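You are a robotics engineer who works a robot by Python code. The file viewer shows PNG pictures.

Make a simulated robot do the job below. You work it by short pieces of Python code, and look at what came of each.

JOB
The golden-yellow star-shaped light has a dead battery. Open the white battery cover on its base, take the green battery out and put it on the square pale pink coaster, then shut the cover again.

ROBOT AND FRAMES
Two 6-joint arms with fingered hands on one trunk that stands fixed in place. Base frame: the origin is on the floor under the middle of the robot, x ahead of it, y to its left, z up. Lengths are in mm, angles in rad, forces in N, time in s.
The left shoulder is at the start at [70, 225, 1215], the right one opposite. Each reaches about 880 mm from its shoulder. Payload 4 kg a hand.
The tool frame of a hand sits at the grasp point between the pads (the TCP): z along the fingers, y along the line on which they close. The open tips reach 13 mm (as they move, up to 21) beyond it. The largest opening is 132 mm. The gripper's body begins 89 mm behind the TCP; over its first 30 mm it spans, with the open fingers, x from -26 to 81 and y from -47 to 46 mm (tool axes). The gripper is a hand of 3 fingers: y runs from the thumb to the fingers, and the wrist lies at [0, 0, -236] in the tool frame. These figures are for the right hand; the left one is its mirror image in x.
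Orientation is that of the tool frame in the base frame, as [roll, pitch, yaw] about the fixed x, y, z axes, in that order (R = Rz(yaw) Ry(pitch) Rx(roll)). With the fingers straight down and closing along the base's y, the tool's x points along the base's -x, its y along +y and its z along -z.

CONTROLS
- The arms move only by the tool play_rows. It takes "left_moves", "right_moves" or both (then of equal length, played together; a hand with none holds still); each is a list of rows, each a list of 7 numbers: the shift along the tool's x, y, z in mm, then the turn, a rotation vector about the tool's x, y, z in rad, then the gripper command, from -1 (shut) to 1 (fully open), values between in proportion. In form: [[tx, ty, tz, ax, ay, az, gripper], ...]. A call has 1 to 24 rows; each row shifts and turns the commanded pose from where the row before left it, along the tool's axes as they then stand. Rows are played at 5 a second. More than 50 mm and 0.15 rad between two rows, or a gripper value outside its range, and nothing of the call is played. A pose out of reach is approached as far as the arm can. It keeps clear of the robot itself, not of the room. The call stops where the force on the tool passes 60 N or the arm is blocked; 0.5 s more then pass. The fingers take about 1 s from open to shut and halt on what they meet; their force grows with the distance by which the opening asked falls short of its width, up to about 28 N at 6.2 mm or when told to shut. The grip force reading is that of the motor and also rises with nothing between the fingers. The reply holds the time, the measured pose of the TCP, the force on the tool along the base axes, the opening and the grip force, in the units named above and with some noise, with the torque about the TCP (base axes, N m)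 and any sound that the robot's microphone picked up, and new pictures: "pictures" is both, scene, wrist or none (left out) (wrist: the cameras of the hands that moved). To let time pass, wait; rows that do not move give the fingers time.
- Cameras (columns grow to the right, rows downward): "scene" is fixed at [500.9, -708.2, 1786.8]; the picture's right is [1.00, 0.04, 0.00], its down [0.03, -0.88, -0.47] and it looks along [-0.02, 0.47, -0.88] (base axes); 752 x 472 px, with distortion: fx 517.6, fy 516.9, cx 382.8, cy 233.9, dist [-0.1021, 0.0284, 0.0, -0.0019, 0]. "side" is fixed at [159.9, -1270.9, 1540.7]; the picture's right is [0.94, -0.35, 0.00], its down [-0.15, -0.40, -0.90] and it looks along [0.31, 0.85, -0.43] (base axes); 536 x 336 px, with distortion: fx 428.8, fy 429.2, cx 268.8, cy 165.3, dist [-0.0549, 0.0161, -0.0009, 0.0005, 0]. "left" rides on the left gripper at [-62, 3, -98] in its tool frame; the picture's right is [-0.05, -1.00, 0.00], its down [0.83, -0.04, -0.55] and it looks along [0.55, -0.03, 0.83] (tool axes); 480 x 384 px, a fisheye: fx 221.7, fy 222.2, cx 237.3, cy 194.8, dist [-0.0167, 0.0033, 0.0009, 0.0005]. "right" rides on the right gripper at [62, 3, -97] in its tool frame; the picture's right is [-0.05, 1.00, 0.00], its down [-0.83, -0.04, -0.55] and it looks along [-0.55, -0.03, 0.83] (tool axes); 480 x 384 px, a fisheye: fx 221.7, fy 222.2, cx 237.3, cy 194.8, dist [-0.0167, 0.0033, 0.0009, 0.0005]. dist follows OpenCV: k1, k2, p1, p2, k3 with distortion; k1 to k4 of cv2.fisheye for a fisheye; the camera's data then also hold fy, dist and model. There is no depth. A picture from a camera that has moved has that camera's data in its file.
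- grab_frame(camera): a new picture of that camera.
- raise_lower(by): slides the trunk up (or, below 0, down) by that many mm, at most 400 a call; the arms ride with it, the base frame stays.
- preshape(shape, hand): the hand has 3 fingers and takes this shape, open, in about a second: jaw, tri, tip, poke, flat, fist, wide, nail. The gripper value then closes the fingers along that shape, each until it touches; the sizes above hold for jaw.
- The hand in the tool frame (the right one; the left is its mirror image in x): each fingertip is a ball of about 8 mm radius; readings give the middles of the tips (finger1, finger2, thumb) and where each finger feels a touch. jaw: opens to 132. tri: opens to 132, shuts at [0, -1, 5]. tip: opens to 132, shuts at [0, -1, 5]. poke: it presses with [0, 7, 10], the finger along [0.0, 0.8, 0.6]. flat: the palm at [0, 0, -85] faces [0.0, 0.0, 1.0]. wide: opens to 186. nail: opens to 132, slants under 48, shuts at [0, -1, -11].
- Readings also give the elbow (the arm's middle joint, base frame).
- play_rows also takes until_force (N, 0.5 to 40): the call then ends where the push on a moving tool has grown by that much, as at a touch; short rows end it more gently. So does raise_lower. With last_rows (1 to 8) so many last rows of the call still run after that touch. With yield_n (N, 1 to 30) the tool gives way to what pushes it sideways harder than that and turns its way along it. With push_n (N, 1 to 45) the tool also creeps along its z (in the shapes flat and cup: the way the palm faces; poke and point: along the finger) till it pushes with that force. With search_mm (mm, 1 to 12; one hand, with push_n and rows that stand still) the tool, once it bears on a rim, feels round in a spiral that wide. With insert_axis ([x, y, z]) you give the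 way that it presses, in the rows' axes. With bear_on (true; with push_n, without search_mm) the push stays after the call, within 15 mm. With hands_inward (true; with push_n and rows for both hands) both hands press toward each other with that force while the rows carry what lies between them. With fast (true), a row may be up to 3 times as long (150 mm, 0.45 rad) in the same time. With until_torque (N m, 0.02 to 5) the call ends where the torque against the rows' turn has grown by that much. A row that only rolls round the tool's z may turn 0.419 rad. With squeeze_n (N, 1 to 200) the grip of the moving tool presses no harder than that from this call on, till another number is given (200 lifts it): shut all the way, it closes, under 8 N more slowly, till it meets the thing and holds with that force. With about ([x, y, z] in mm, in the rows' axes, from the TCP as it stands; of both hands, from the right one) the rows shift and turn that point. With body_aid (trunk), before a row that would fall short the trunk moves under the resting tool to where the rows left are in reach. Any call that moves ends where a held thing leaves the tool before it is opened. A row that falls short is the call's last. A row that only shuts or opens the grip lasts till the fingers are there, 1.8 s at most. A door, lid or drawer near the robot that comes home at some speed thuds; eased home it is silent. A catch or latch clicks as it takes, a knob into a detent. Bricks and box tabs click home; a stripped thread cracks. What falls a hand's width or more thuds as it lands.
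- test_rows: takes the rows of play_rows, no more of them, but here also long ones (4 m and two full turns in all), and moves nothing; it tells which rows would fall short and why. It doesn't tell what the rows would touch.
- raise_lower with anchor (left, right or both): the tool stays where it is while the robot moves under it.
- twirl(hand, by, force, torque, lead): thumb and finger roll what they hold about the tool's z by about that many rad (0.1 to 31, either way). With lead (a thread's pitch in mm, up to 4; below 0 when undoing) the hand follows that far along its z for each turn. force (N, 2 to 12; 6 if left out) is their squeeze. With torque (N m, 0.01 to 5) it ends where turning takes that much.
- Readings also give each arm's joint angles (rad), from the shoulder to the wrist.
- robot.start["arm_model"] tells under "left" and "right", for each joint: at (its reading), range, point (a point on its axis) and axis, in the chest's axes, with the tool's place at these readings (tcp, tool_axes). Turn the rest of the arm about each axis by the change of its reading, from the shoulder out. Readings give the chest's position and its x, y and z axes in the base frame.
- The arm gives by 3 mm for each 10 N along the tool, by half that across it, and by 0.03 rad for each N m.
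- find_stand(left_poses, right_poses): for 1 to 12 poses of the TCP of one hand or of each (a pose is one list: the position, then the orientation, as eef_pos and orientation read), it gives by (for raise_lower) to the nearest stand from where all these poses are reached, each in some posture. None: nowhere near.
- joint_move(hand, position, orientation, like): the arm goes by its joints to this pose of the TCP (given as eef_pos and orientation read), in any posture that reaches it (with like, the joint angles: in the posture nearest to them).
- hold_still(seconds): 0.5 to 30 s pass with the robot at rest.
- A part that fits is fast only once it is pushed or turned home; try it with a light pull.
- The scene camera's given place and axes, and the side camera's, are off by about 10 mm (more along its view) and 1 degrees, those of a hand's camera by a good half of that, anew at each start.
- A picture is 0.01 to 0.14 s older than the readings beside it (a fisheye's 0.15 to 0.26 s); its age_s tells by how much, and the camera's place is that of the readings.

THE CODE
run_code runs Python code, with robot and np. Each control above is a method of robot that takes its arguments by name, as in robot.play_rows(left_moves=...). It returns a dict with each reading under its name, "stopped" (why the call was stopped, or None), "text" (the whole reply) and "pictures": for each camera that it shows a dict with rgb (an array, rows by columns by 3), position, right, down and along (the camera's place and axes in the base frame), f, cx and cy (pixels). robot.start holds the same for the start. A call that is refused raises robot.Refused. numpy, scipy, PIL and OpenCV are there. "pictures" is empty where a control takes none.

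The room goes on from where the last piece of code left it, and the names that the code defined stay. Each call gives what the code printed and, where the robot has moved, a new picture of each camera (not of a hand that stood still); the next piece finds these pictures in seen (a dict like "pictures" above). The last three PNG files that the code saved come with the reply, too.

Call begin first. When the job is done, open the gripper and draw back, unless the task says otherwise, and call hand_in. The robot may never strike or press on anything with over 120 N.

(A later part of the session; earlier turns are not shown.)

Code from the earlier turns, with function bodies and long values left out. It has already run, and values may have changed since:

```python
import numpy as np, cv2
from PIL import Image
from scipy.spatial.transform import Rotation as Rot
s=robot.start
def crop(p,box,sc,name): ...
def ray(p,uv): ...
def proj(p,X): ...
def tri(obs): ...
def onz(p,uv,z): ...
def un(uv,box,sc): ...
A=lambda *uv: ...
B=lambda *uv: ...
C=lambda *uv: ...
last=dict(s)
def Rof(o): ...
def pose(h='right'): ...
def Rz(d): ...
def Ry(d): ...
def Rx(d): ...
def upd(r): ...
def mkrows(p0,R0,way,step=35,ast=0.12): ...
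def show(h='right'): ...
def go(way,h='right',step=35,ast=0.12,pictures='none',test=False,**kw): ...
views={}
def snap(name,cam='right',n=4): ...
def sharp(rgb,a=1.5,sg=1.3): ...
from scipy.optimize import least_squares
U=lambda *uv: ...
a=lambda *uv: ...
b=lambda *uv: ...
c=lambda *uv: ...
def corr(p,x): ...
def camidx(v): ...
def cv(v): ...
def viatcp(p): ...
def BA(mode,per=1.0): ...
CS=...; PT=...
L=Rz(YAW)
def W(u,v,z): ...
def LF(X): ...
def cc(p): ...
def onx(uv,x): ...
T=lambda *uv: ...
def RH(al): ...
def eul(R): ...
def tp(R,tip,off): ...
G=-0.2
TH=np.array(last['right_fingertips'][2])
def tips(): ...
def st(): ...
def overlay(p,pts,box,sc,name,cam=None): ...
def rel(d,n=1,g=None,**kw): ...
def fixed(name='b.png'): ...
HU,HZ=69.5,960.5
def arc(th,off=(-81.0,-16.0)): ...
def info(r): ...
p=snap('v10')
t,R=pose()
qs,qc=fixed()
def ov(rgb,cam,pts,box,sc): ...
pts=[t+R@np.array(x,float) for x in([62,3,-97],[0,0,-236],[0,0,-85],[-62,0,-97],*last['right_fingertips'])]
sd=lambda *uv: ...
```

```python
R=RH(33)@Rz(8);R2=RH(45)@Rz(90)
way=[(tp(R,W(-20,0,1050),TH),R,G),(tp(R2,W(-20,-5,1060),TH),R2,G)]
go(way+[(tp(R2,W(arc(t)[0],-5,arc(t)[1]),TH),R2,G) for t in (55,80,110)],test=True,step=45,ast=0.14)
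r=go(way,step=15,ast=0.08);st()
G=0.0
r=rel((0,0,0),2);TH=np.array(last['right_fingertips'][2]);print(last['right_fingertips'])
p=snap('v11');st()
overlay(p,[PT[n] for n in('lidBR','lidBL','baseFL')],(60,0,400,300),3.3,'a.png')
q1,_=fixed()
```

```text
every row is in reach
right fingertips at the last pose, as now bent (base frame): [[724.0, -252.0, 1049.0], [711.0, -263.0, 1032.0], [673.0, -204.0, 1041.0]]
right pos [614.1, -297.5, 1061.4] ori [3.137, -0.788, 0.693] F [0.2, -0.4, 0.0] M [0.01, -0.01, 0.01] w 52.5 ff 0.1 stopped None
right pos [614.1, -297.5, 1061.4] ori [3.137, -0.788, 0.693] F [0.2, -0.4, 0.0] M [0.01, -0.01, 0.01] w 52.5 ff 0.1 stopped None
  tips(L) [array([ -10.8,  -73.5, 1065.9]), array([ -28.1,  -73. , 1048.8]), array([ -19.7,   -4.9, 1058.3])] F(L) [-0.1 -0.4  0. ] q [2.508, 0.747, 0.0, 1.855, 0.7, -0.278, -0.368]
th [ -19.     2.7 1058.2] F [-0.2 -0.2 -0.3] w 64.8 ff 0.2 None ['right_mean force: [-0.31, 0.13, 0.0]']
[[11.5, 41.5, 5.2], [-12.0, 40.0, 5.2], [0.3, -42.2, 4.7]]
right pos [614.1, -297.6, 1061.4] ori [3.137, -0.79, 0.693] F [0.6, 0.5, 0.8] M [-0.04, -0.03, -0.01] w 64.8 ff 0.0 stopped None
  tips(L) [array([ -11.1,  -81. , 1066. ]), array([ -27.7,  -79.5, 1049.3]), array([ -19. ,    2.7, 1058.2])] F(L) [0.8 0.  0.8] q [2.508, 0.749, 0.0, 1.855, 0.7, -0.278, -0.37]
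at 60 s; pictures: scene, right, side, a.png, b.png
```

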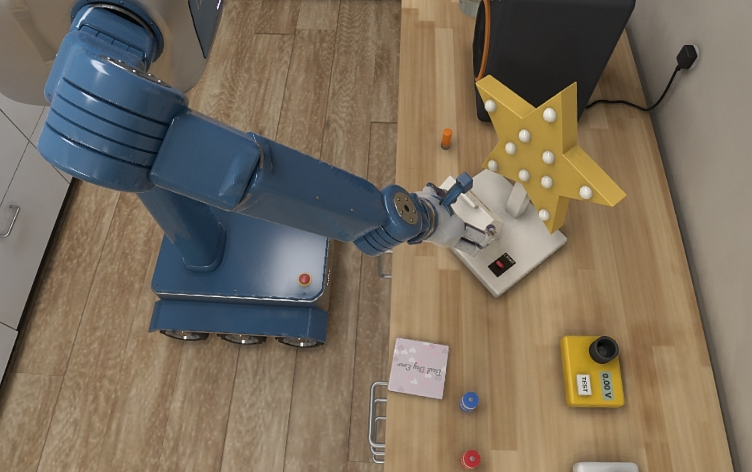

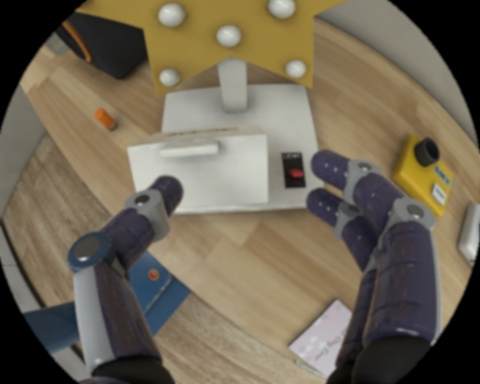

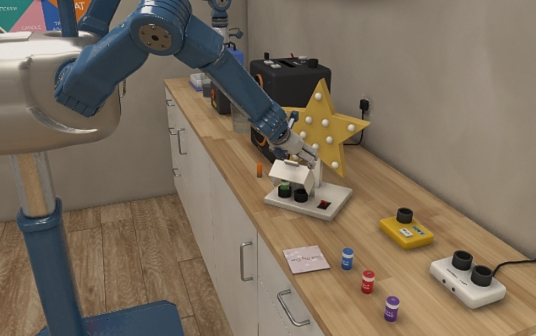

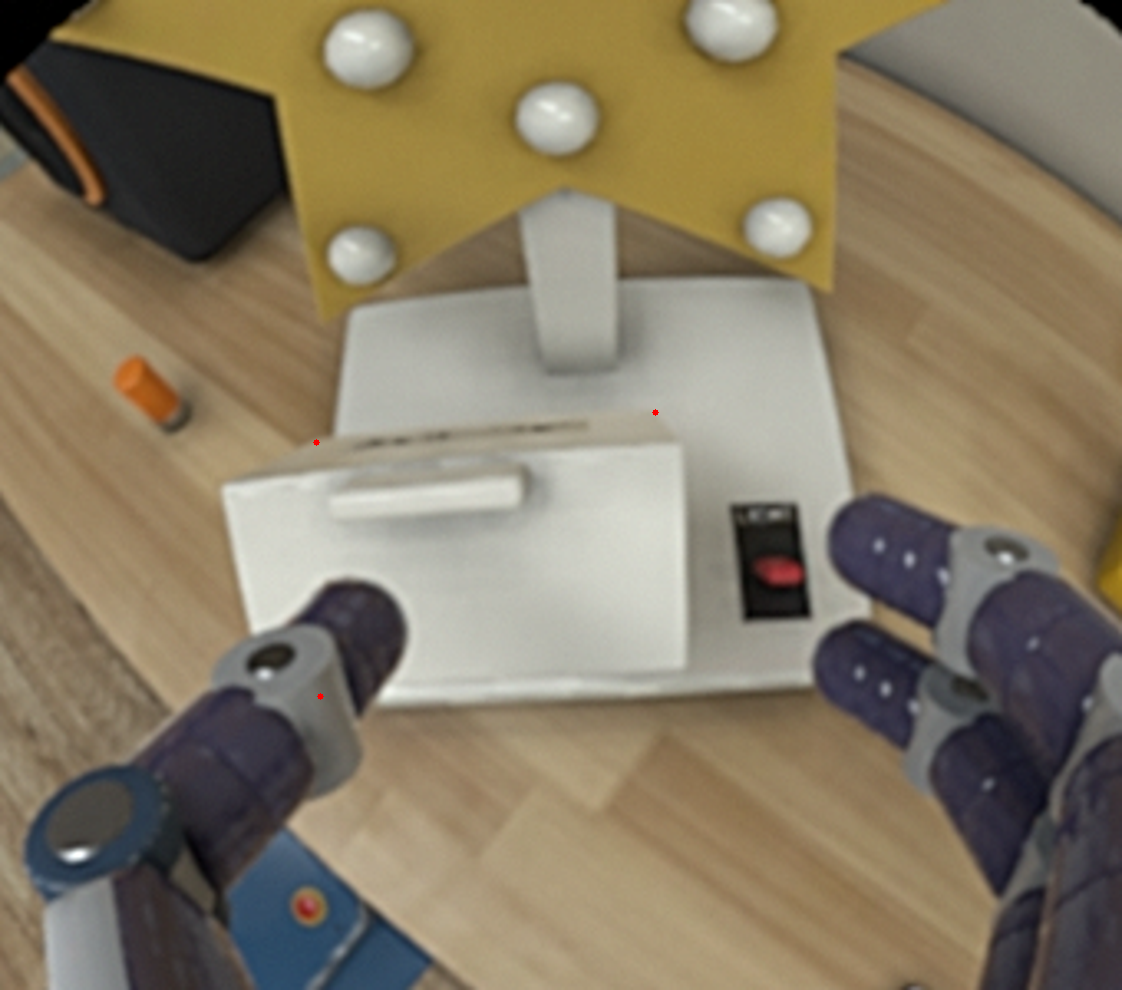

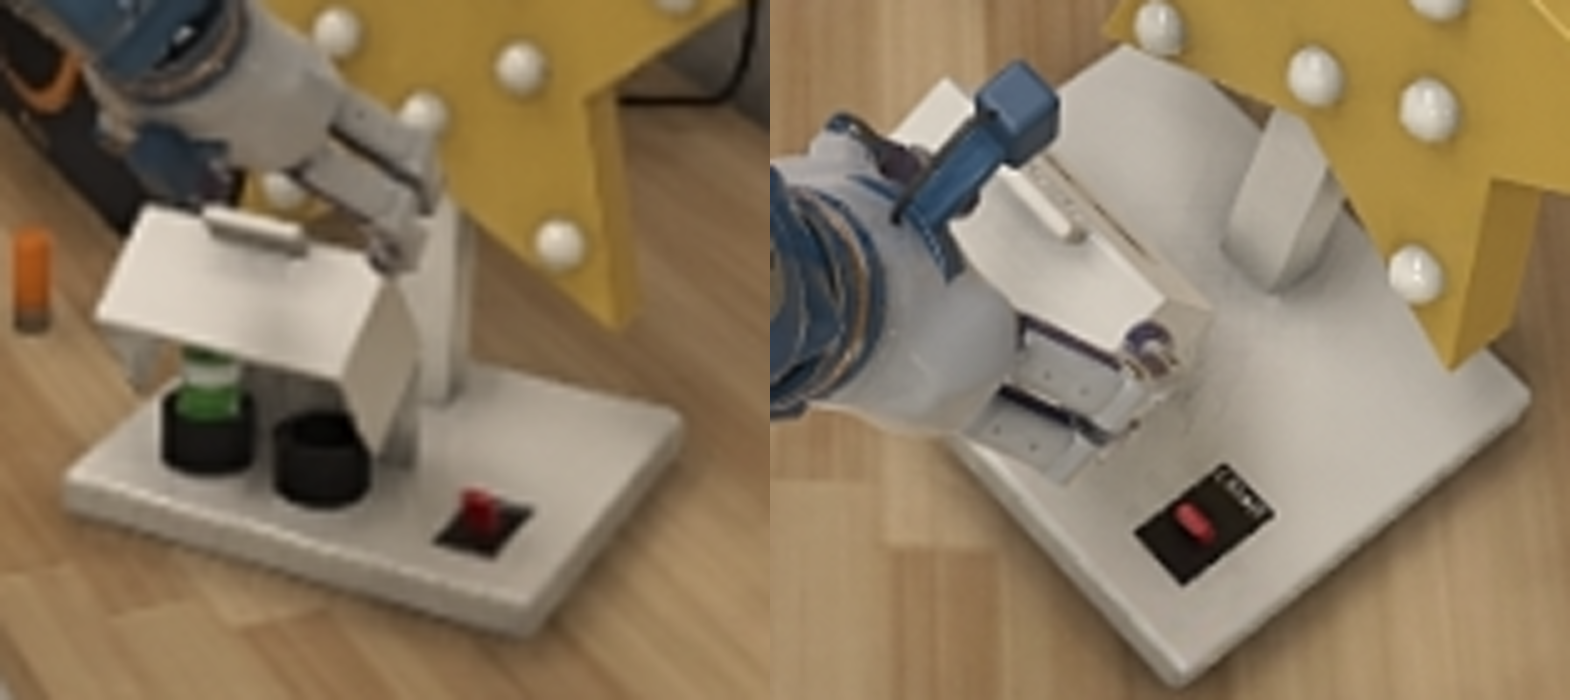

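```python
OFF=(-82.5,-16)
def thw(t,R,v=0,off=OFF): return (tp(R,W(arc(t,off)[0],v,arc(t,off)[1]),TH),R,G)
r=go([thw(48,R2,off=(-90,-16))],step=8);info(r)
for ths in ((52,56,60),(65,70,75),(80,85),(90,95)):
    r=go([thw(t,R2) for t in ths],step=4,until_force=4);info(r)
    if r['stopped']:break
p=snap('v12');st()
overlay(p,[PT[n] for n in('lidBR','lidBL','baseFL')],(60,0,400,300),3.3,'a.png')
q1,_=fixed()
```

```text
right pos [627.7, -289.7, 1019.3] ori [-3.134, -0.781, 0.689] F [-0.6, -0.2, -0.2] M [-0.01, -0.03, -0.01] w 64.8 ff 0.0 stopped None
   th [  -3.8    0.1 1016.4] F [-0.6  0.2 -0.2] None []
right pos [641.7, -277.2, 1027.8] ori [3.136, -0.78, 0.704] F [-0.4, 0.1, -0.9] M [-0.06, -0.04, 0.0] w 64.9 ff 0.0 stopped None
   th [  14.8    0.7 1024.5] F [-0.2  0.3 -0.9] None ['right_touch: [-, -, [8.0, -41.9, 5.6]]']
right pos [655.5, -267.1, 1039.2] ori [-3.138, -0.791, 0.688] F [-0.6, -0.9, -0.2] M [-0.02, 0.02, 0.03] w 65.8 ff 0.1 stopped None
   th [  32.3   -1.1 1035.9] F [-1.  -0.3 -0.2] None ['right_touch: [-, -, [5.7, -46.8, 14.0]]']
right pos [666.4, -258.4, 1045.7] ori [-3.141, -0.781, 0.694] F [-0.4, -0.2, -0.6] M [-0.04, -0.02, 0.01] w 65.3 ff 0.1 stopped None
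   th [  44.7   -0.  1043.2] F [-0.4  0.1 -0.6] None []
right pos [675.5, -248.5, 1046.1] ori [3.14, -0.782, 0.695] F [-2.2, -2.3, 0.0] M [-0.02, 0.01, 0.1] w 65.5 ff 0.0 stopped stopped in row 4 (right hand): the force on the tool changed by as much as was asked; the commanded pose now lies on the row's line, as far along as the tool got
   th [  58.9    0.9 1042.4] F [-3.2 -0.4  0. ] stopped in row 4 (right hand): the force on the tool changed by as much as was asked; the commanded pose now lies on the row's line, as far along as the tool got ['right_touch: [-, -, [4.7, -47.3, 14.8]]', "stopped in row 4 (right hand): the force on the tool changed by as much as was asked; the commanded pose now lies on the row's line, as far along as the tool got"]
right pos [677.0, -248.8, 1046.8] ori [3.141, -0.783, 0.695] F [-1.8, 0.1, -0.8] M [-0.05, -0.01, 0.03] w 65.7 ff 0.1 stopped None
  tips(L) [array([  68.6,  -83.7, 1051.2]), array([  52. ,  -82.2, 1034.7]), array([  60.1,    0.2, 1044. ])] F(L) [-1.3  1.2 -0.8] q [2.3, 0.408, 0.0, 1.651, 1.196, -0.436, -0.572]
at 69 s; pictures: scene, right, side, a.png, b.png
```

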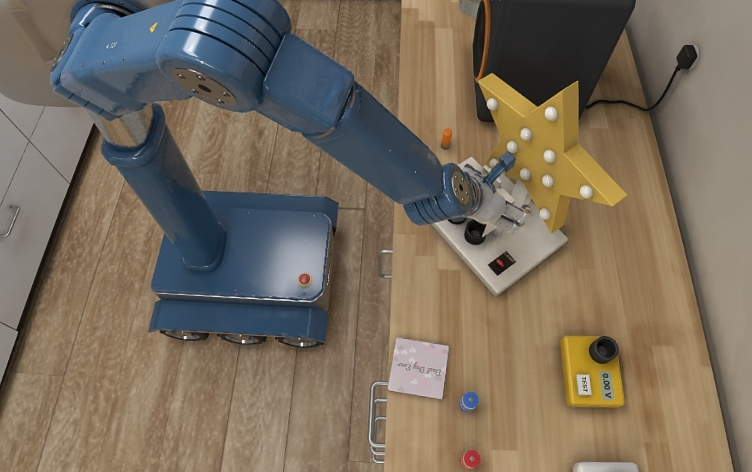

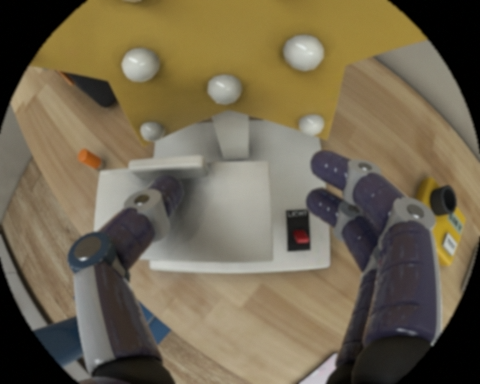

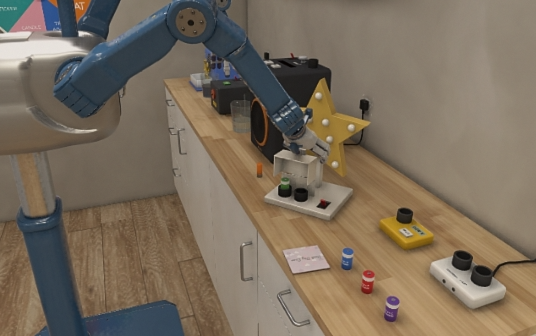

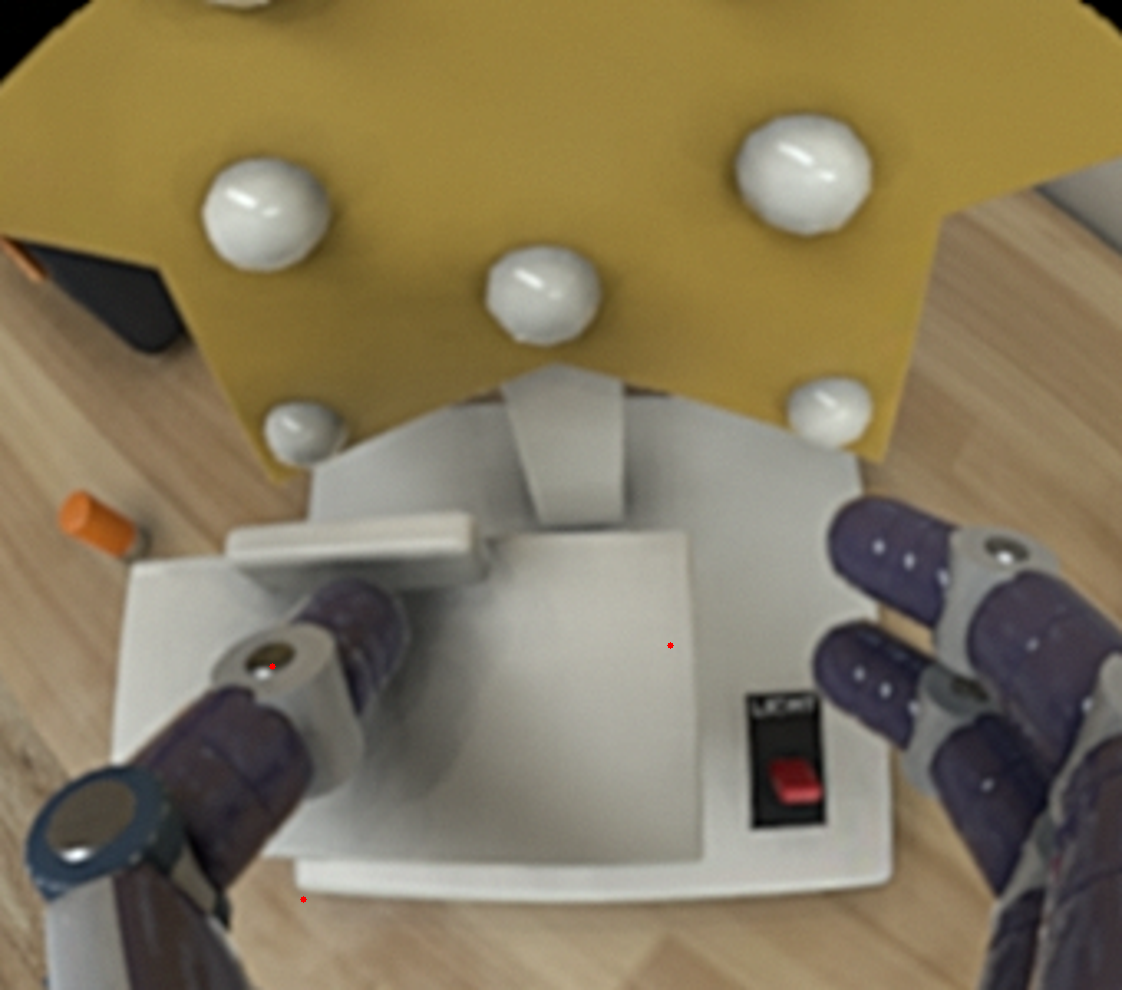

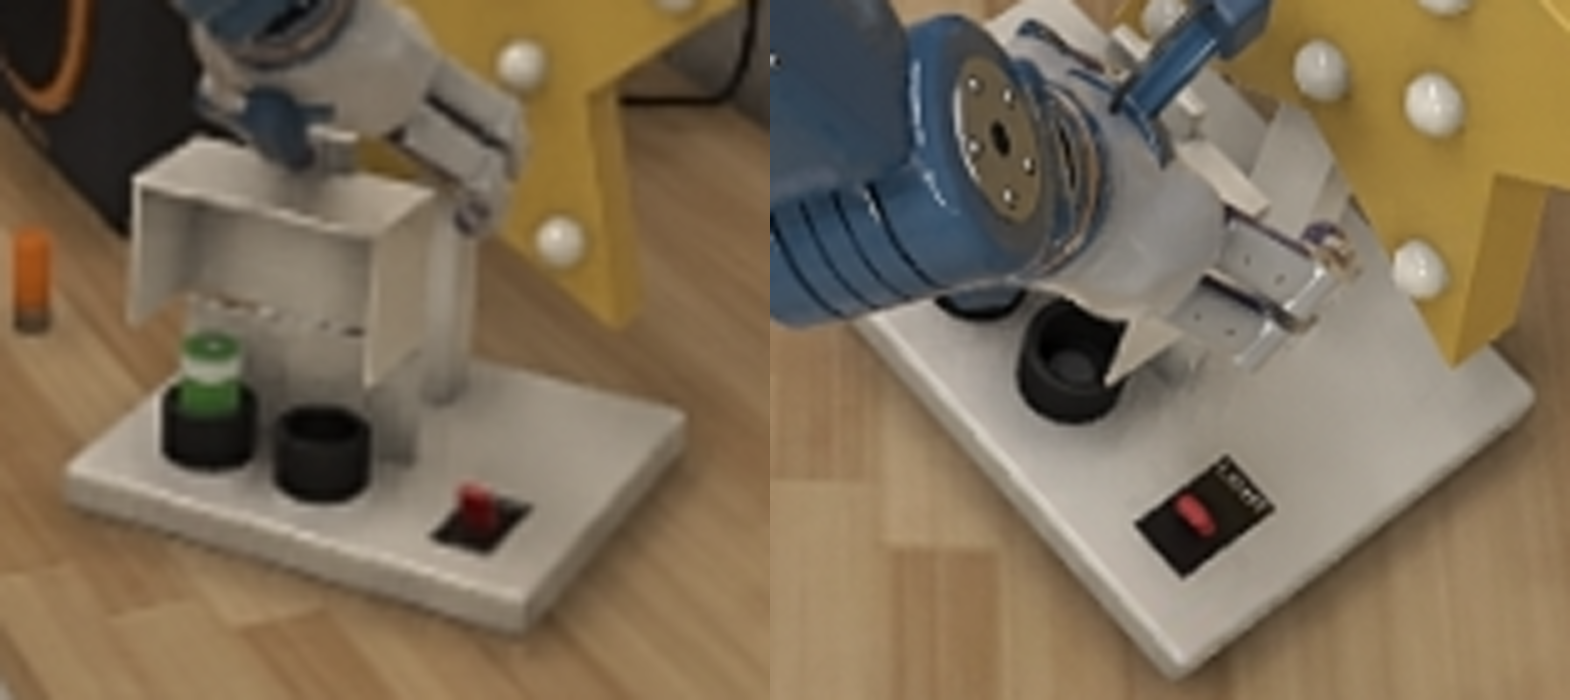

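```python
r=rel((-12,0,5),3)
r=rel((-60,0,30),4)
R3=RH(35)@Rz(90)
go([(W(-90,20,1040),R3,G),(W(-60,25,975),R3,G)],test=True)
go([(W(-90,20,1060),R3,G),(W(-70,25,975),R3,G)],step=20);st()
p=snap('w1');st()
overlay(p,[PT[n] for n in('lidBR','lidBL','baseFL','swFR','swFL','bulbR','bulbL','baseFR')],(90,30,390,300),3.7,'a.png')
q1,_=fixed()
```

```text
th [  48.7   -0.5 1047.1] F [-0.4 -1.5 -0.3] w 65.1 ff 0.3 None []
th [ -12.7    1.3 1074.6] F [ 0.4  0.  -0.6] w 65.1 ff 0.1 None []
right hand would fall short: row 3, 4, 5 (row 3: the arm can't take that pose from this posture; short by 18.0 mm and 0.035 rad; another posture of the arm reaches the last pose; with body_aid the robot looks for a place from which the rows are in reach)
right fingertips at the last pose, as now bent (base frame): [[580.0, -297.0, 985.0], [570.0, -306.0, 965.0], [521.0, -239.0, 976.0]]
right pos [544.1, -288.6, 1060.2] ori [-3.123, -0.906, 0.69] F [-0.3, -0.6, 0.1] M [-0.03, 0.01, 0.02] w 65.1 ff 0.1 stopped None
right pos [544.1, -288.6, 1060.2] ori [-3.123, -0.906, 0.69] F [-0.3, -0.6, 0.1] M [-0.03, 0.01, 0.02] w 65.1 ff 0.1 stopped None
  tips(L) [array([ -59.2,  -29.3, 1065.6]), array([ -73.7,  -27.7, 1047.1]), array([ -68.1,   54. , 1058.1])] F(L) [-0.6 -0.3  0.1] q [2.925, 1.585, 0.0, 2.108, -1.429, -0.492, 1.239]
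right pos [543.7, -288.9, 1059.2] ori [-3.122, -0.908, 0.689] F [0.0, 0.0, -0.7] M [0.0, 0.01, -0.02] w 65.1 ff 0.1 stopped None
  tips(L) [array([ -59.7,  -29.2, 1064.6]), array([ -74.2,  -27.7, 1046.1]), array([ -68.6,   54.1, 1057.1])] F(L) [ 0.   0.  -0.7] q [2.925, 1.587, 0.0, 2.107, -1.426, -0.492, 1.234]
at 74 s; pictures: scene, right, side, a.png, b.png
```

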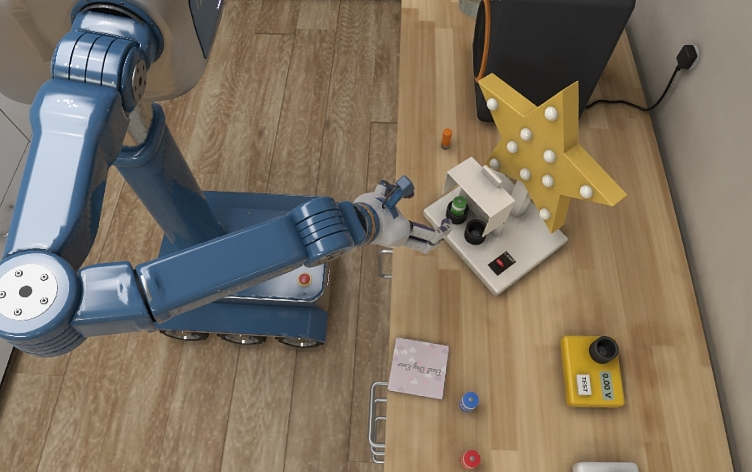

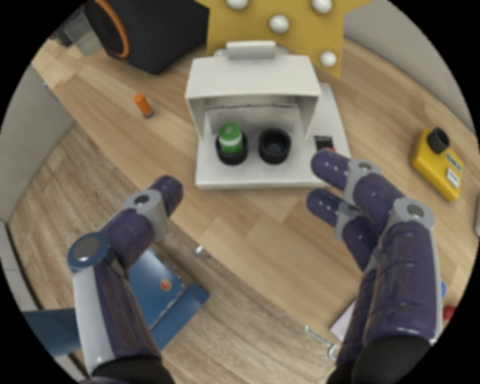

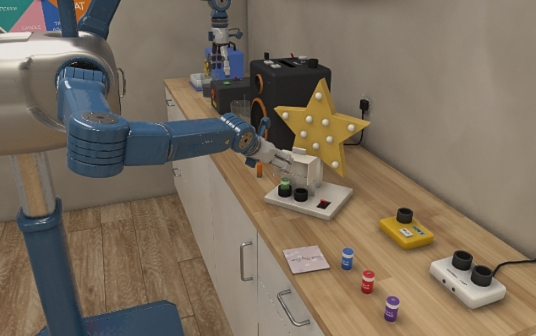

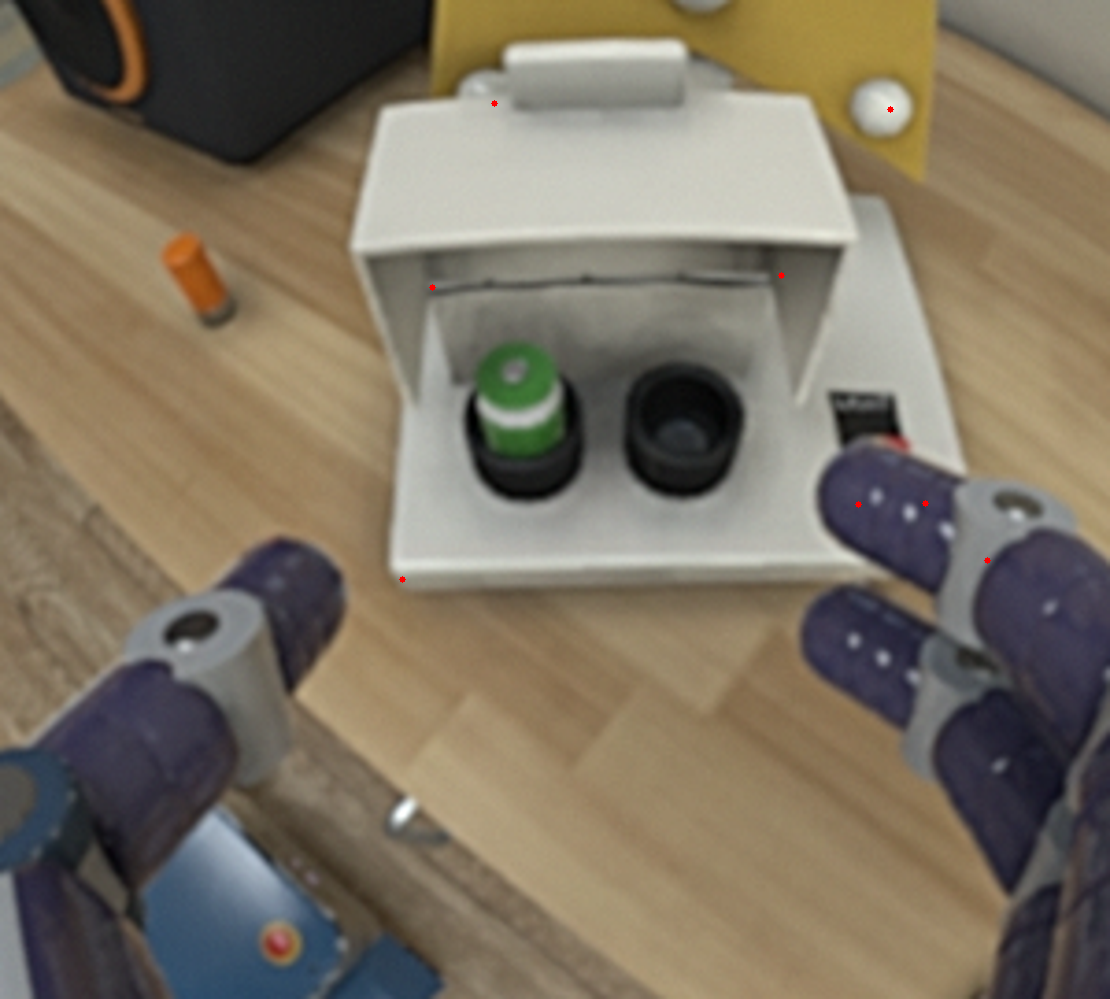

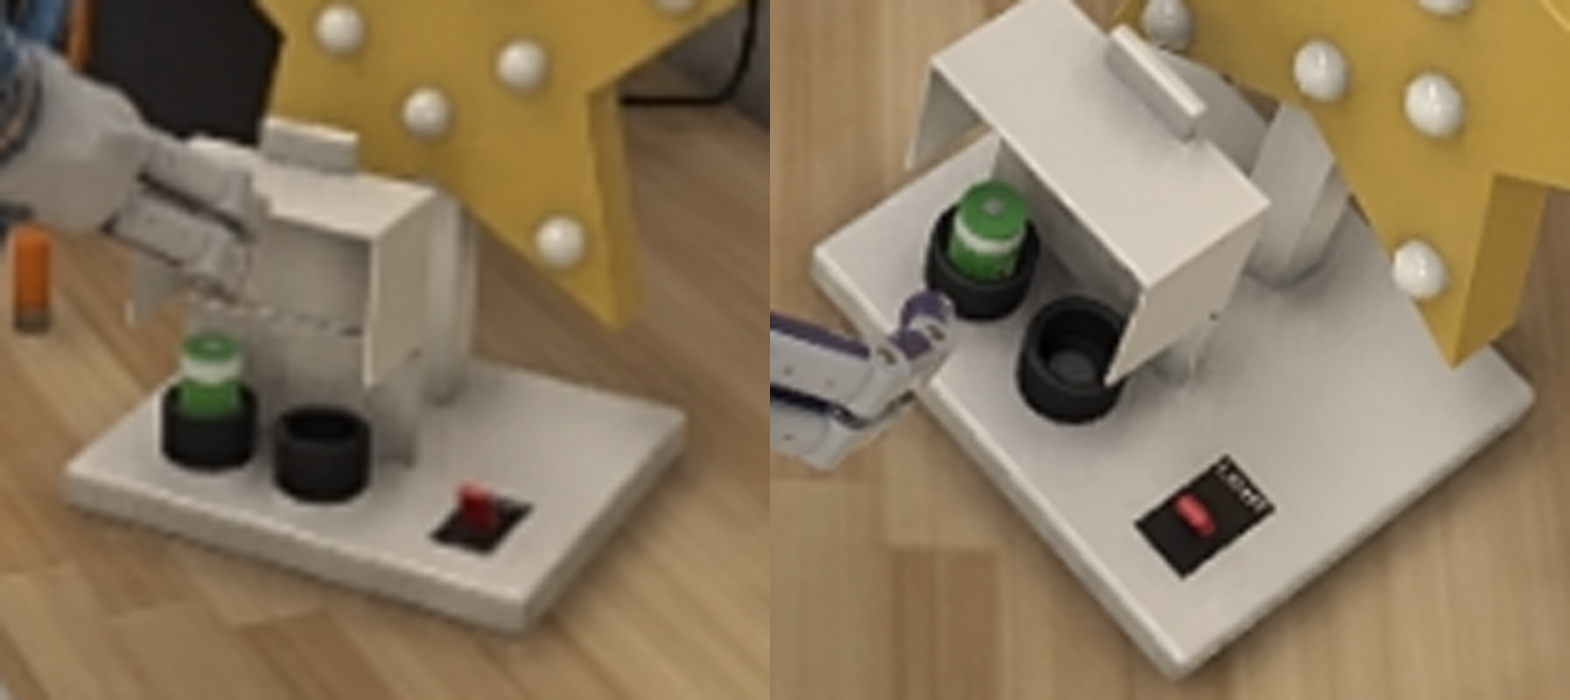

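```python
AM=s['arm_model']['right']
def fk(q,cp=None,ca=None,full=False):
    cp=np.array(last['chest position']) if cp is None else np.array(cp);ca=np.array(last['chest axes']).T if ca is None else np.array(ca).T
    Rm=np.eye(3);tm=np.zeros(3);pts=[]
    for i in range(7):
        ax=np.array(AM['axis'][i]);pt=np.array(AM['point'][i]);pts.append(cp+ca@(Rm@pt+tm))
        if np.linalg.norm(ax)<.5: continue
        Ri=Rot.from_rotvec(ax/np.linalg.norm(ax)*(q[i]-AM['at'][i])).as_matrix()
        tm=Rm@(pt-Ri@pt)+tm;Rm=Rm@Ri
    P=cp+ca@(Rm@np.array(AM['tcp'])+tm);RR=ca@Rm@np.array(AM['tool_axes']).T
    return (P,RR,pts) if full else (P,RR)
P,RR=fk(last['right_joint angles']);print(P,pose()[0],Rot.from_matrix(RR.T@pose()[1]).as_rotvec())
P,RR=fk(s['right_joint angles'],s['chest position'],s['chest axes']);print(P,s['right_eef_pos'],Rot.from_matrix(RR.T@Rof(s['right_orientation'])).as_rotvec())
for q,pp,oo in (([2.3,0.408,0,1.651,1.196,-0.436,-0.572],[677.0,-248.8,1046.8],[3.141,-0.783,0.695]),([2.114,0.6,0,1.826,1.796,-0.67,-2.871],[613.1,-251.6,967.8],[2.149,-0.112,2.19])):
    P,RR=fk(q);print(P,pp,Rot.from_matrix(RR.T@Rof(oo)).as_rotvec())
w1=cc(views['w1']);w_=lambda *uv:un(uv,(90,30),3.7);sc_=lambda x,y:un((x-770,y),(415,160),5)
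def T3(name,o): X,e=tri(o);print(name,LF(X),e);return X
BT=T3('bat top',[(w1,w_(515,371)),(CS['scene'],sc_(994,207)),(CS['side'],sd(212,345))])
T3('wall free R',[(w1,w_(856,240)),(CS['scene'],sc_(1148,283)),(CS['side'],sd(373,239))])
T3('wall free L',[(w1,w_(353,247)),(CS['scene'],sc_(932,63))])
T3('side low R',[(w1,w_(799,406)),(CS['scene'],sc_(1108,384)),(CS['side'],sd(368,388))])
T3('side low L',[(w1,w_(412,407)),(CS['scene'],sc_(908,168)),(CS['side'],sd(133,323))])
T3('top R',[(w1,w_(808,96)),(CS['scene'],sc_(1270,203)),(CS['side'],sd(435,190))])
T3('well R rim',[(w1,w_(685,412)),(CS['scene'],sc_(1076,342)),(CS['side'],sd(323,424))])
T3('sw BL',[(w1,w_(829,392)),(CS['scene'],sc_(1226,455))])
T3('bulbR',[(w1,w_(882,108)),(CS['scene'],sc_(1418,268)),(CS['side'],sd(560,241))])
```

```text
[ 525.33828555 -289.54609879 1071.80101144] [ 543.7 -288.9 1059.2] [ 0.00732869 -0.01430443  0.01031903]
[ 433.37588728 -441.52568206 1117.26684521] [455.1, -441.8, 1108.0] [-0.00212347  0.01656922  0.00083444]
[ 659.08843263 -248.68077407 1060.44084984] [677.0, -248.8, 1046.8] [ 0.00886269 -0.01296963  0.01048926]
[ 597.07382348 -252.15593487  981.27076597] [613.1, -251.6, 967.8] [0.01630103 0.00542827 0.00805463]
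bat top [ 41.7  30.  953.9] [1.0, 0.3, 0.8]
wall free R [  22.8  -53.4 1031.1] [1.1, 1.0, 0.1]
wall free L [  25.6   60.  1029.9] [0.8, 0.8]
side low R [ 20.2 -53.9 963.3] [1.4, 0.3, 1.1]
side low L [ 21.6  58.2 966.8] [1.0, 0.6, 0.7]
top R [  79.5  -55.6 1031. ] [0.6, 0.3, 0.9]
well R rim [ 39.1 -24.7 930.1] [1.2, 0.5, 1.5]
sw BL [ 65.7 -86.8 900.9] [0.6, 0.6]
bulbR [121.7 -97.6 999.5] [0.9, 0.2, 0.9]
at 74 s; pictures: none, as the robot has not moved
```

```python
for shp in ('tip','tri','jaw'):
    upd(robot.preshape(shape=shp,hand='right'))
    r=upd(robot.play_rows(right_moves=[[0,0,0,0,0,0,-0.6]]*3,pictures='none'));print(shp,last['right_fingertips'],last['right_width'])
p=snap('t');crop(sharp(p['rgb']),(60,84,460,384),2.5,'a.png')
st()
```

```text
tip [[11.3, 20.6, 4.7], [-11.9, 21.5, 4.8], [0.4, -22.3, 4.4]] 27.4
tri [[12.6, 21.2, 6.5], [-12.0, 21.9, 5.2], [0.1, -22.9, 3.9]] 26.3
jaw [[12.2, 21.3, 5.1], [-11.5, 20.9, 5.8], [0.7, -22.2, 3.8]] 25.7
right pos [543.7, -289.1, 1059.2] ori [-3.122, -0.908, 0.689] F [0.4, -0.1, -0.2] M [-0.01, 0.0, -0.02] w 26.3 ff 0.0 stopped None
  tips(L) [array([ -59.7,   -9.2, 1065.4]), array([ -73.7,   -8.7, 1046.3]), array([ -68.3,   34.3, 1057.7])] F(L) [ 0.2 -0.3 -0.2] q [2.925, 1.587, 0.0, 2.107, -1.426, -0.492, 1.234]
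at 85 s; pictures: scene, right, side, a.png
```

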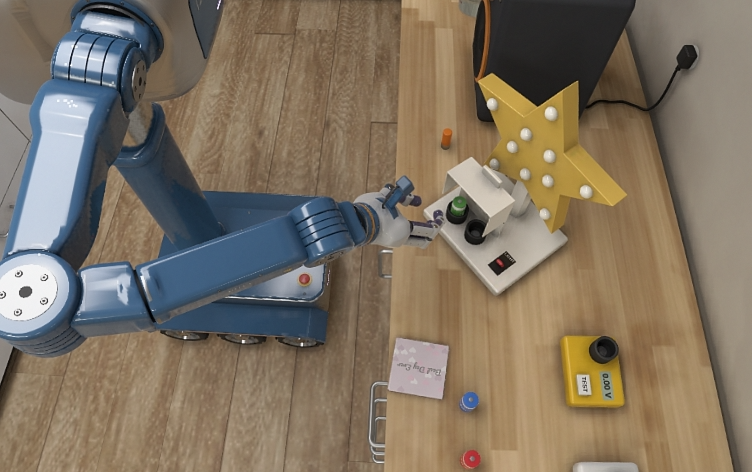

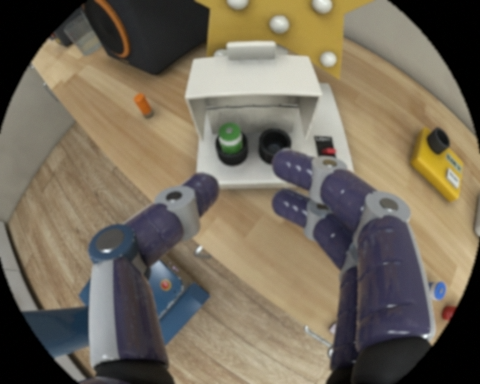

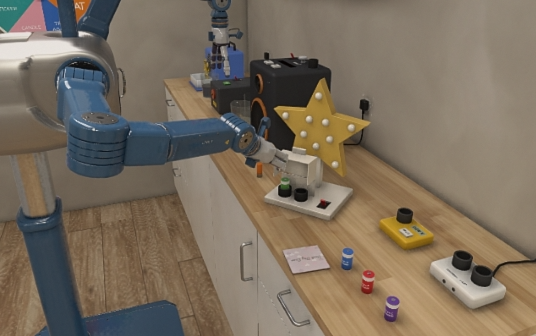

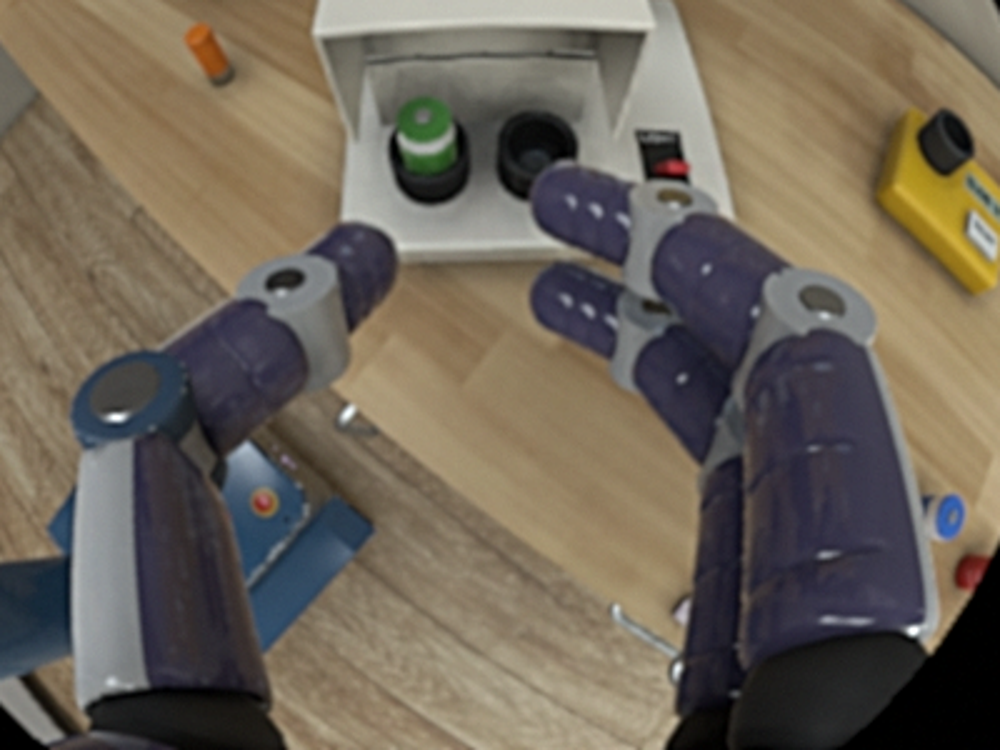

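```python
print('f1',onx(T(820,299),21),onx(T(674,196),21),'th',onx(T(125,388),12),onx(T(285,280),9))
def digits(w):
    k=(w-26)/106;S=[]
    for x,sg in((12,1),(-12,1),(0,-1)):
        tip=np.array([x,sg*(21.5+53*k),4.8]);j3=np.array([x,sg*(32+36*k),-15.5-3.5*k]);j2=np.array([x,sg*(45+10*k),-45-5*k]);j1=np.array([x,sg*33,-92.])
        for A_,B_,ra,rb in((tip,j3,8.3,10),(j3,j2,11,12),(j2,j1,13,13)):
            for f in np.linspace(0,1,6): S.append([*(A_+(B_-A_)*f),ra+(rb-ra)*f])
    for y in(-22,0,22): S.append([0,y,-112,27])
    S.append([68,3,-107,19]);S.append([-45,10,-120,20])
    return np.array(S)
def dbox(P,lo,hi): return np.linalg.norm(np.maximum(np.maximum(np.array(lo)-P,P-np.array(hi)),0),axis=1)
def dcyl(P,c,r,z1): return np.hypot(np.maximum(np.hypot(P[:,0]-c[0],P[:,1]-c[1])-r,0),np.maximum(P[:,2]-z1,0))
def clear(Rl,tcp,w):
    S=digits(w);P=S[:,:3]@Rl.T+tcp;r=S[:,3]
    return dict(left=(dbox(P,(21,56,964),(79,59.5,1031))-r).min(),right=(dbox(P,(20,-54.5,963),(79,-51,1031))-r).min(),top=(dbox(P,(23,-54,1027),(79,59.5,1031))-r).min(),back=(dbox(P,(70,-54,902),(79,59.5,1031))-r).min(),w1=(dcyl(P,(41,30),21,930)-r).min(),w2=(dcyl(P,(39.5,-24.7),21,930)-r).min())
def RG(al,ph,ro=90): return L@Rz(ph)@L.T@RH(al)@Rz(ro)
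for al in(35,40,45,50):
  for ph in(25,35,45):
    Rl=L.T@RG(al,ph);zc=940+12*np.cos(np.radians(al));tcp=np.array([41.7,30,zc])-Rl@np.array([0,0,4.8])
    c0=clear(Rl,tcp,38);c1=clear(Rl,tcp+[0,0,30],26)
    print(al,ph,round(zc,1),{k:round(v,1) for k,v in c0.items() if v<12},'| lifted',{k:round(v,1) for k,v in c1.items() if v<12})
```

```text
f1 [ 21.   45.  -44.3] [ 21.   34.4 -14. ] th [ 12.  -48.3 -45.5] [  9.  -31.7 -15.3]
35 25 949.8 {'left': np.float64(-1.9), 'right': np.float64(6.0), 'back': np.float64(2.1), 'w1': np.float64(4.2), 'w2': np.float64(3.9)} | lifted {'left': np.float64(-4.3), 'right': np.float64(7.2), 'top': np.float64(-9.5), 'back': np.float64(4.7)}
35 35 949.8 {'left': np.float64(1.5), 'right': np.float64(0.1), 'top': np.float64(9.1), 'back': np.float64(-1.4), 'w1': np.float64(4.3), 'w2': np.float64(5.1)} | lifted {'left': np.float64(-0.2), 'right': np.float64(0.8), 'top': np.float64(-13.0), 'back': np.float64(2.0)}
35 45 949.8 {'left': np.float64(5.3), 'right': np.float64(-9.0), 'top': np.float64(2.0), 'back': np.float64(-4.3), 'w1': np.float64(4.3), 'w2': np.float64(7.1)} | lifted {'left': np.float64(2.5), 'right': np.float64(-8.5), 'top': np.float64(-13.0), 'back': np.float64(-0.1)}
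40 25 949.2 {'left': np.float64(-2.9), 'right': np.float64(6.6), 'top': np.float64(9.2), 'back': np.float64(1.4), 'w1': np.float64(4.3), 'w2': np.float64(3.6)} | lifted {'left': np.float64(-4.6), 'right': np.float64(7.9), 'top': np.float64(-12.4), 'back': np.float64(3.9)}
40 35 949.2 {'left': np.float64(0.8), 'right': np.float64(0.5), 'top': np.float64(2.6), 'back': np.float64(-2.1), 'w1': np.float64(4.4), 'w2': np.float64(5.2)} | lifted {'left': np.float64(-0.5), 'right': np.float64(1.3), 'top': np.float64(-12.4), 'back': np.float64(1.3)}
40 45 949.2 {'left': np.float64(5.0), 'right': np.float64(-6.9), 'top': np.float64(-4.9), 'back': np.float64(-4.9), 'w1': np.float64(4.5), 'w2': np.float64(7.1)} | lifted {'left': np.float64(2.5), 'right': np.float64(-6.4), 'top': np.float64(-12.4), 'back': np.float64(-0.7)}
45 25 948.5 {'left': np.float64(-3.8), 'right': np.float64(7.6), 'top': np.float64(3.6), 'back': np.float64(0.7), 'w1': np.float64(4.4), 'w2': np.float64(3.3)} | lifted {'left': np.float64(-5.2), 'right': np.float64(8.7), 'top': np.float64(-13.0), 'back': np.float64(3.2)}
45 35 948.5 {'left': np.float64(0.2), 'right': np.float64(1.8), 'top': np.float64(-3.6), 'back': np.float64(-2.7), 'w1': np.float64(4.5), 'w2': np.float64(4.8)} | lifted {'left': np.float64(-0.8), 'right': np.float64(2.5), 'top': np.float64(-13.0), 'back': np.float64(0.7)}
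45 45 948.5 {'left': np.float64(4.8), 'right': np.float64(-6.3), 'top': np.float64(-11.4), 'back': np.float64(-5.4), 'w1': np.float64(4.6), 'w2': np.float64(7.0)} | lifted {'left': np.float64(2.5), 'right': np.float64(-6.0), 'top': np.float64(-13.0), 'back': np.float64(-1.2)}
50 25 947.7 {'left': np.float64(-4.7), 'right': np.float64(8.6), 'top': np.float64(-3.0), 'back': np.float64(0.0), 'w1': np.float64(4.6), 'w2': np.float64(3.1)} | lifted {'left': np.float64(-6.1), 'right': np.float64(9.6), 'top': np.float64(-13.0), 'back': np.float64(2.6)}
50 35 947.7 {'left': np.float64(-0.3), 'right': np.float64(3.4), 'top': np.float64(-8.5), 'back': np.float64(-3.3), 'w1': np.float64(4.6), 'w2': np.float64(4.4)} | lifted {'left': np.float64(-1.4), 'right': np.float64(3.8), 'top': np.float64(-13.0), 'back': np.float64(0.1)}
50 45 947.7 {'left': np.float64(4.2), 'right': np.float64(-6.0), 'top': np.float64(-13.0), 'back': np.float64(-5.9), 'w1': np.float64(4.7), 'w2': np.float64(6.9)} | lifted {'left': np.float64(2.5), 'right': np.float64(-1.6), 'top': np.float64(-13.0), 'back': np.float64(-2.6)}
at 85 s; pictures: none, as the robot has not moved
```

```python
PIN=np.array([-6,-0.3,4.8])
out=[]
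for al in(5,10,15,20,25):
  for ph in(20,25,30,35):
   for ro in(75,82):
    Rl=L.T@RG(al,ph,ro);tcp=np.array([41.7,30,943])-Rl@PIN
    c0=clear(Rl,tcp,36);c1=clear(Rl,tcp+[0,0,20],25);c2=clear(Rl,tcp+[-1,-3,29],25)
    out.append((round(min(min(c0.values()),min(c1.values()),min(c2.values())),1),al,ph,ro,*[{k:round(float(v),1) for k,v in c.items() if v<7} for c in(c0,c1,c2)]))
for o in sorted(out,key=lambda o:-o[0])[:14]: print(o)
RNG=np.array(AM['range']);RNG[6]=[-3.04,3.04];IDX=[0,1,3,4,5,6];FOFF=np.array([18,0,-13.])
def ik(P,R,q0,dz=0):
    def f(x):
        q=np.zeros(7);q[IDX]=x;p,r=fk(q);return np.r_[(p+FOFF+[0,0,dz]-P)/100,Rot.from_matrix(r.T@R).as_rotvec()]
    so=least_squares(f,np.clip(np.array(q0)[IDX],RNG[IDX,0]+1e-3,RNG[IDX,1]-1e-3),bounds=(RNG[IDX,0],RNG[IDX,1]));q=np.zeros(7);q[IDX]=so.x
    return q,np.linalg.norm(so.fun)
def allik(P,R,dz=0,n=25):
    rs=np.random.RandomState(0);S=[]
    for i in range(n):
        q,e=ik(P,R,rs.uniform(RNG[:,0],RNG[:,1]+1e-9),dz)
        if e<1e-3 and not any(np.abs(q-x).max()<.02 for x in S): S.append(q)
    for q in S: print('   q',q.round(2),'elbow',(fk(q,full=True)[2][3]+[0,0,dz]).round())
    return S
for dz in (0,-70):
  for nm,P in(('grasp',W(41.7,30,950)),('pre',W(-30,-12,965)),('coaster',np.array([550,-500,940.]))):
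    print(dz,nm);allik(P,RG(15,28,78),dz)
```

```text
(np.float64(-1.1), 5, 30, 75, {'right': 5.2, 'back': 6.2, 'w1': 4.9}, {'left': -1.1, 'right': 3.4}, {'left': 1.9, 'right': 1.3})
(np.float64(-1.2), 5, 30, 82, {'right': 5.7, 'back': 6.4, 'w1': 4.4, 'w2': 2.8}, {'left': -1.2, 'right': 3.1}, {'left': 1.8, 'right': 0.7})
(np.float64(-1.2), 10, 30, 75, {'right': 3.2, 'back': 5.7, 'w1': 4.9}, {'left': -1.2, 'right': 3.5}, {'left': 1.8, 'right': 1.3, 'top': 4.7})
(np.float64(-1.2), 15, 30, 75, {'right': 2.9, 'back': 3.9, 'w1': 4.9}, {'left': -1.2, 'right': 3.8, 'back': 6.9}, {'left': 1.8, 'right': 1.3, 'top': 1.0})
(np.float64(-1.3), 10, 30, 82, {'right': 5.0, 'back': 4.7, 'w1': 4.4, 'w2': 4.4}, {'left': -1.3, 'right': 3.1}, {'left': 1.7, 'right': 1.0})
(np.float64(-1.5), 15, 30, 82, {'right': 3.0, 'back': 3.2, 'w1': 4.5, 'w2': 5.4}, {'left': -1.5, 'right': 3.2, 'back': 6.0}, {'left': 1.5, 'right': 1.0, 'top': 4.9})
(np.float64(-1.7), 20, 30, 82, {'right': 2.6, 'back': 1.6, 'w1': 4.5, 'w2': 6.1}, {'left': -1.7, 'right': 3.5, 'back': 4.5}, {'left': 1.3, 'right': 1.0, 'top': -0.1, 'back': 5.5})
(np.float64(-2.1), 15, 35, 75, {'right': -0.3, 'back': 2.7, 'w1': 4.9}, {'left': 0.0, 'right': 0.3, 'back': 6.0}, {'left': 3.0, 'right': -2.1, 'top': -0.6})
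(np.float64(-2.3), 20, 35, 82, {'right': -0.6, 'back': 0.2, 'w1': 4.6, 'w2': 6.8}, {'left': -0.4, 'right': 0.0, 'top': 6.4, 'back': 3.5}, {'left': 2.6, 'right': -2.3, 'top': -1.2, 'back': 4.5})
(np.float64(-2.8), 5, 25, 75, {'w1': 4.9}, {'left': -2.8, 'right': 6.6}, {'left': 0.2, 'right': 3.9})
(np.float64(-2.9), 10, 35, 75, {'right': -0.2, 'back': 4.1, 'w1': 4.9}, {'left': 0.0, 'right': -0.0}, {'left': 3.0, 'right': -2.9, 'top': 4.4})
(np.float64(-3.0), 10, 25, 75, {'right': 6.5, 'w1': 5.0}, {'left': -3.0, 'right': 6.9}, {'left': 0.2, 'right': 4.1, 'top': 5.6})
(np.float64(-3.0), 15, 25, 75, {'right': 6.3, 'back': 5.3, 'w1': 5.0}, {'left': -3.0}, {'left': 0.1, 'right': 4.5, 'top': 1.3})
(np.float64(-3.1), 5, 25, 82, {'w1': 4.4, 'w2': 2.8}, {'left': -3.1, 'right': 6.1}, {'left': 0.1, 'right': 3.5})
0 grasp
   q [ 1.73  0.45  0.    1.29 -1.76  1.29  1.81] elbow [ 363. -363. 1300.]
   q [ 1.73  0.45  0.    1.29  1.38 -1.29 -1.33] elbow [ 363. -363. 1300.]
0 pre
   q [ 1.77  0.64  0.    1.27 -1.97  1.34  1.86] elbow [ 330. -418. 1307.]
   q [ 1.77  0.64  0.    1.27  1.17 -1.34 -1.28] elbow [ 330. -418. 1307.]
0 coaster
-70 grasp
   q [ 1.95  0.51  0.    1.45 -1.86  1.22  1.87] elbow [ 344. -381. 1291.]
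   q [ 1.95  0.51  0.    1.45  1.28 -1.22 -1.28] elbow [ 344. -381. 1291.]
-70 pre
   q [ 2.03  0.74  0.    1.42 -2.12  1.24  1.96] elbow [ 299. -441. 1292.]
   q [ 2.03  0.74  0.    1.42  1.02 -1.24 -1.18] elbow [ 299. -441. 1292.]
-70 coaster
at 85 s; pictures: none, as the robot has not moved
```

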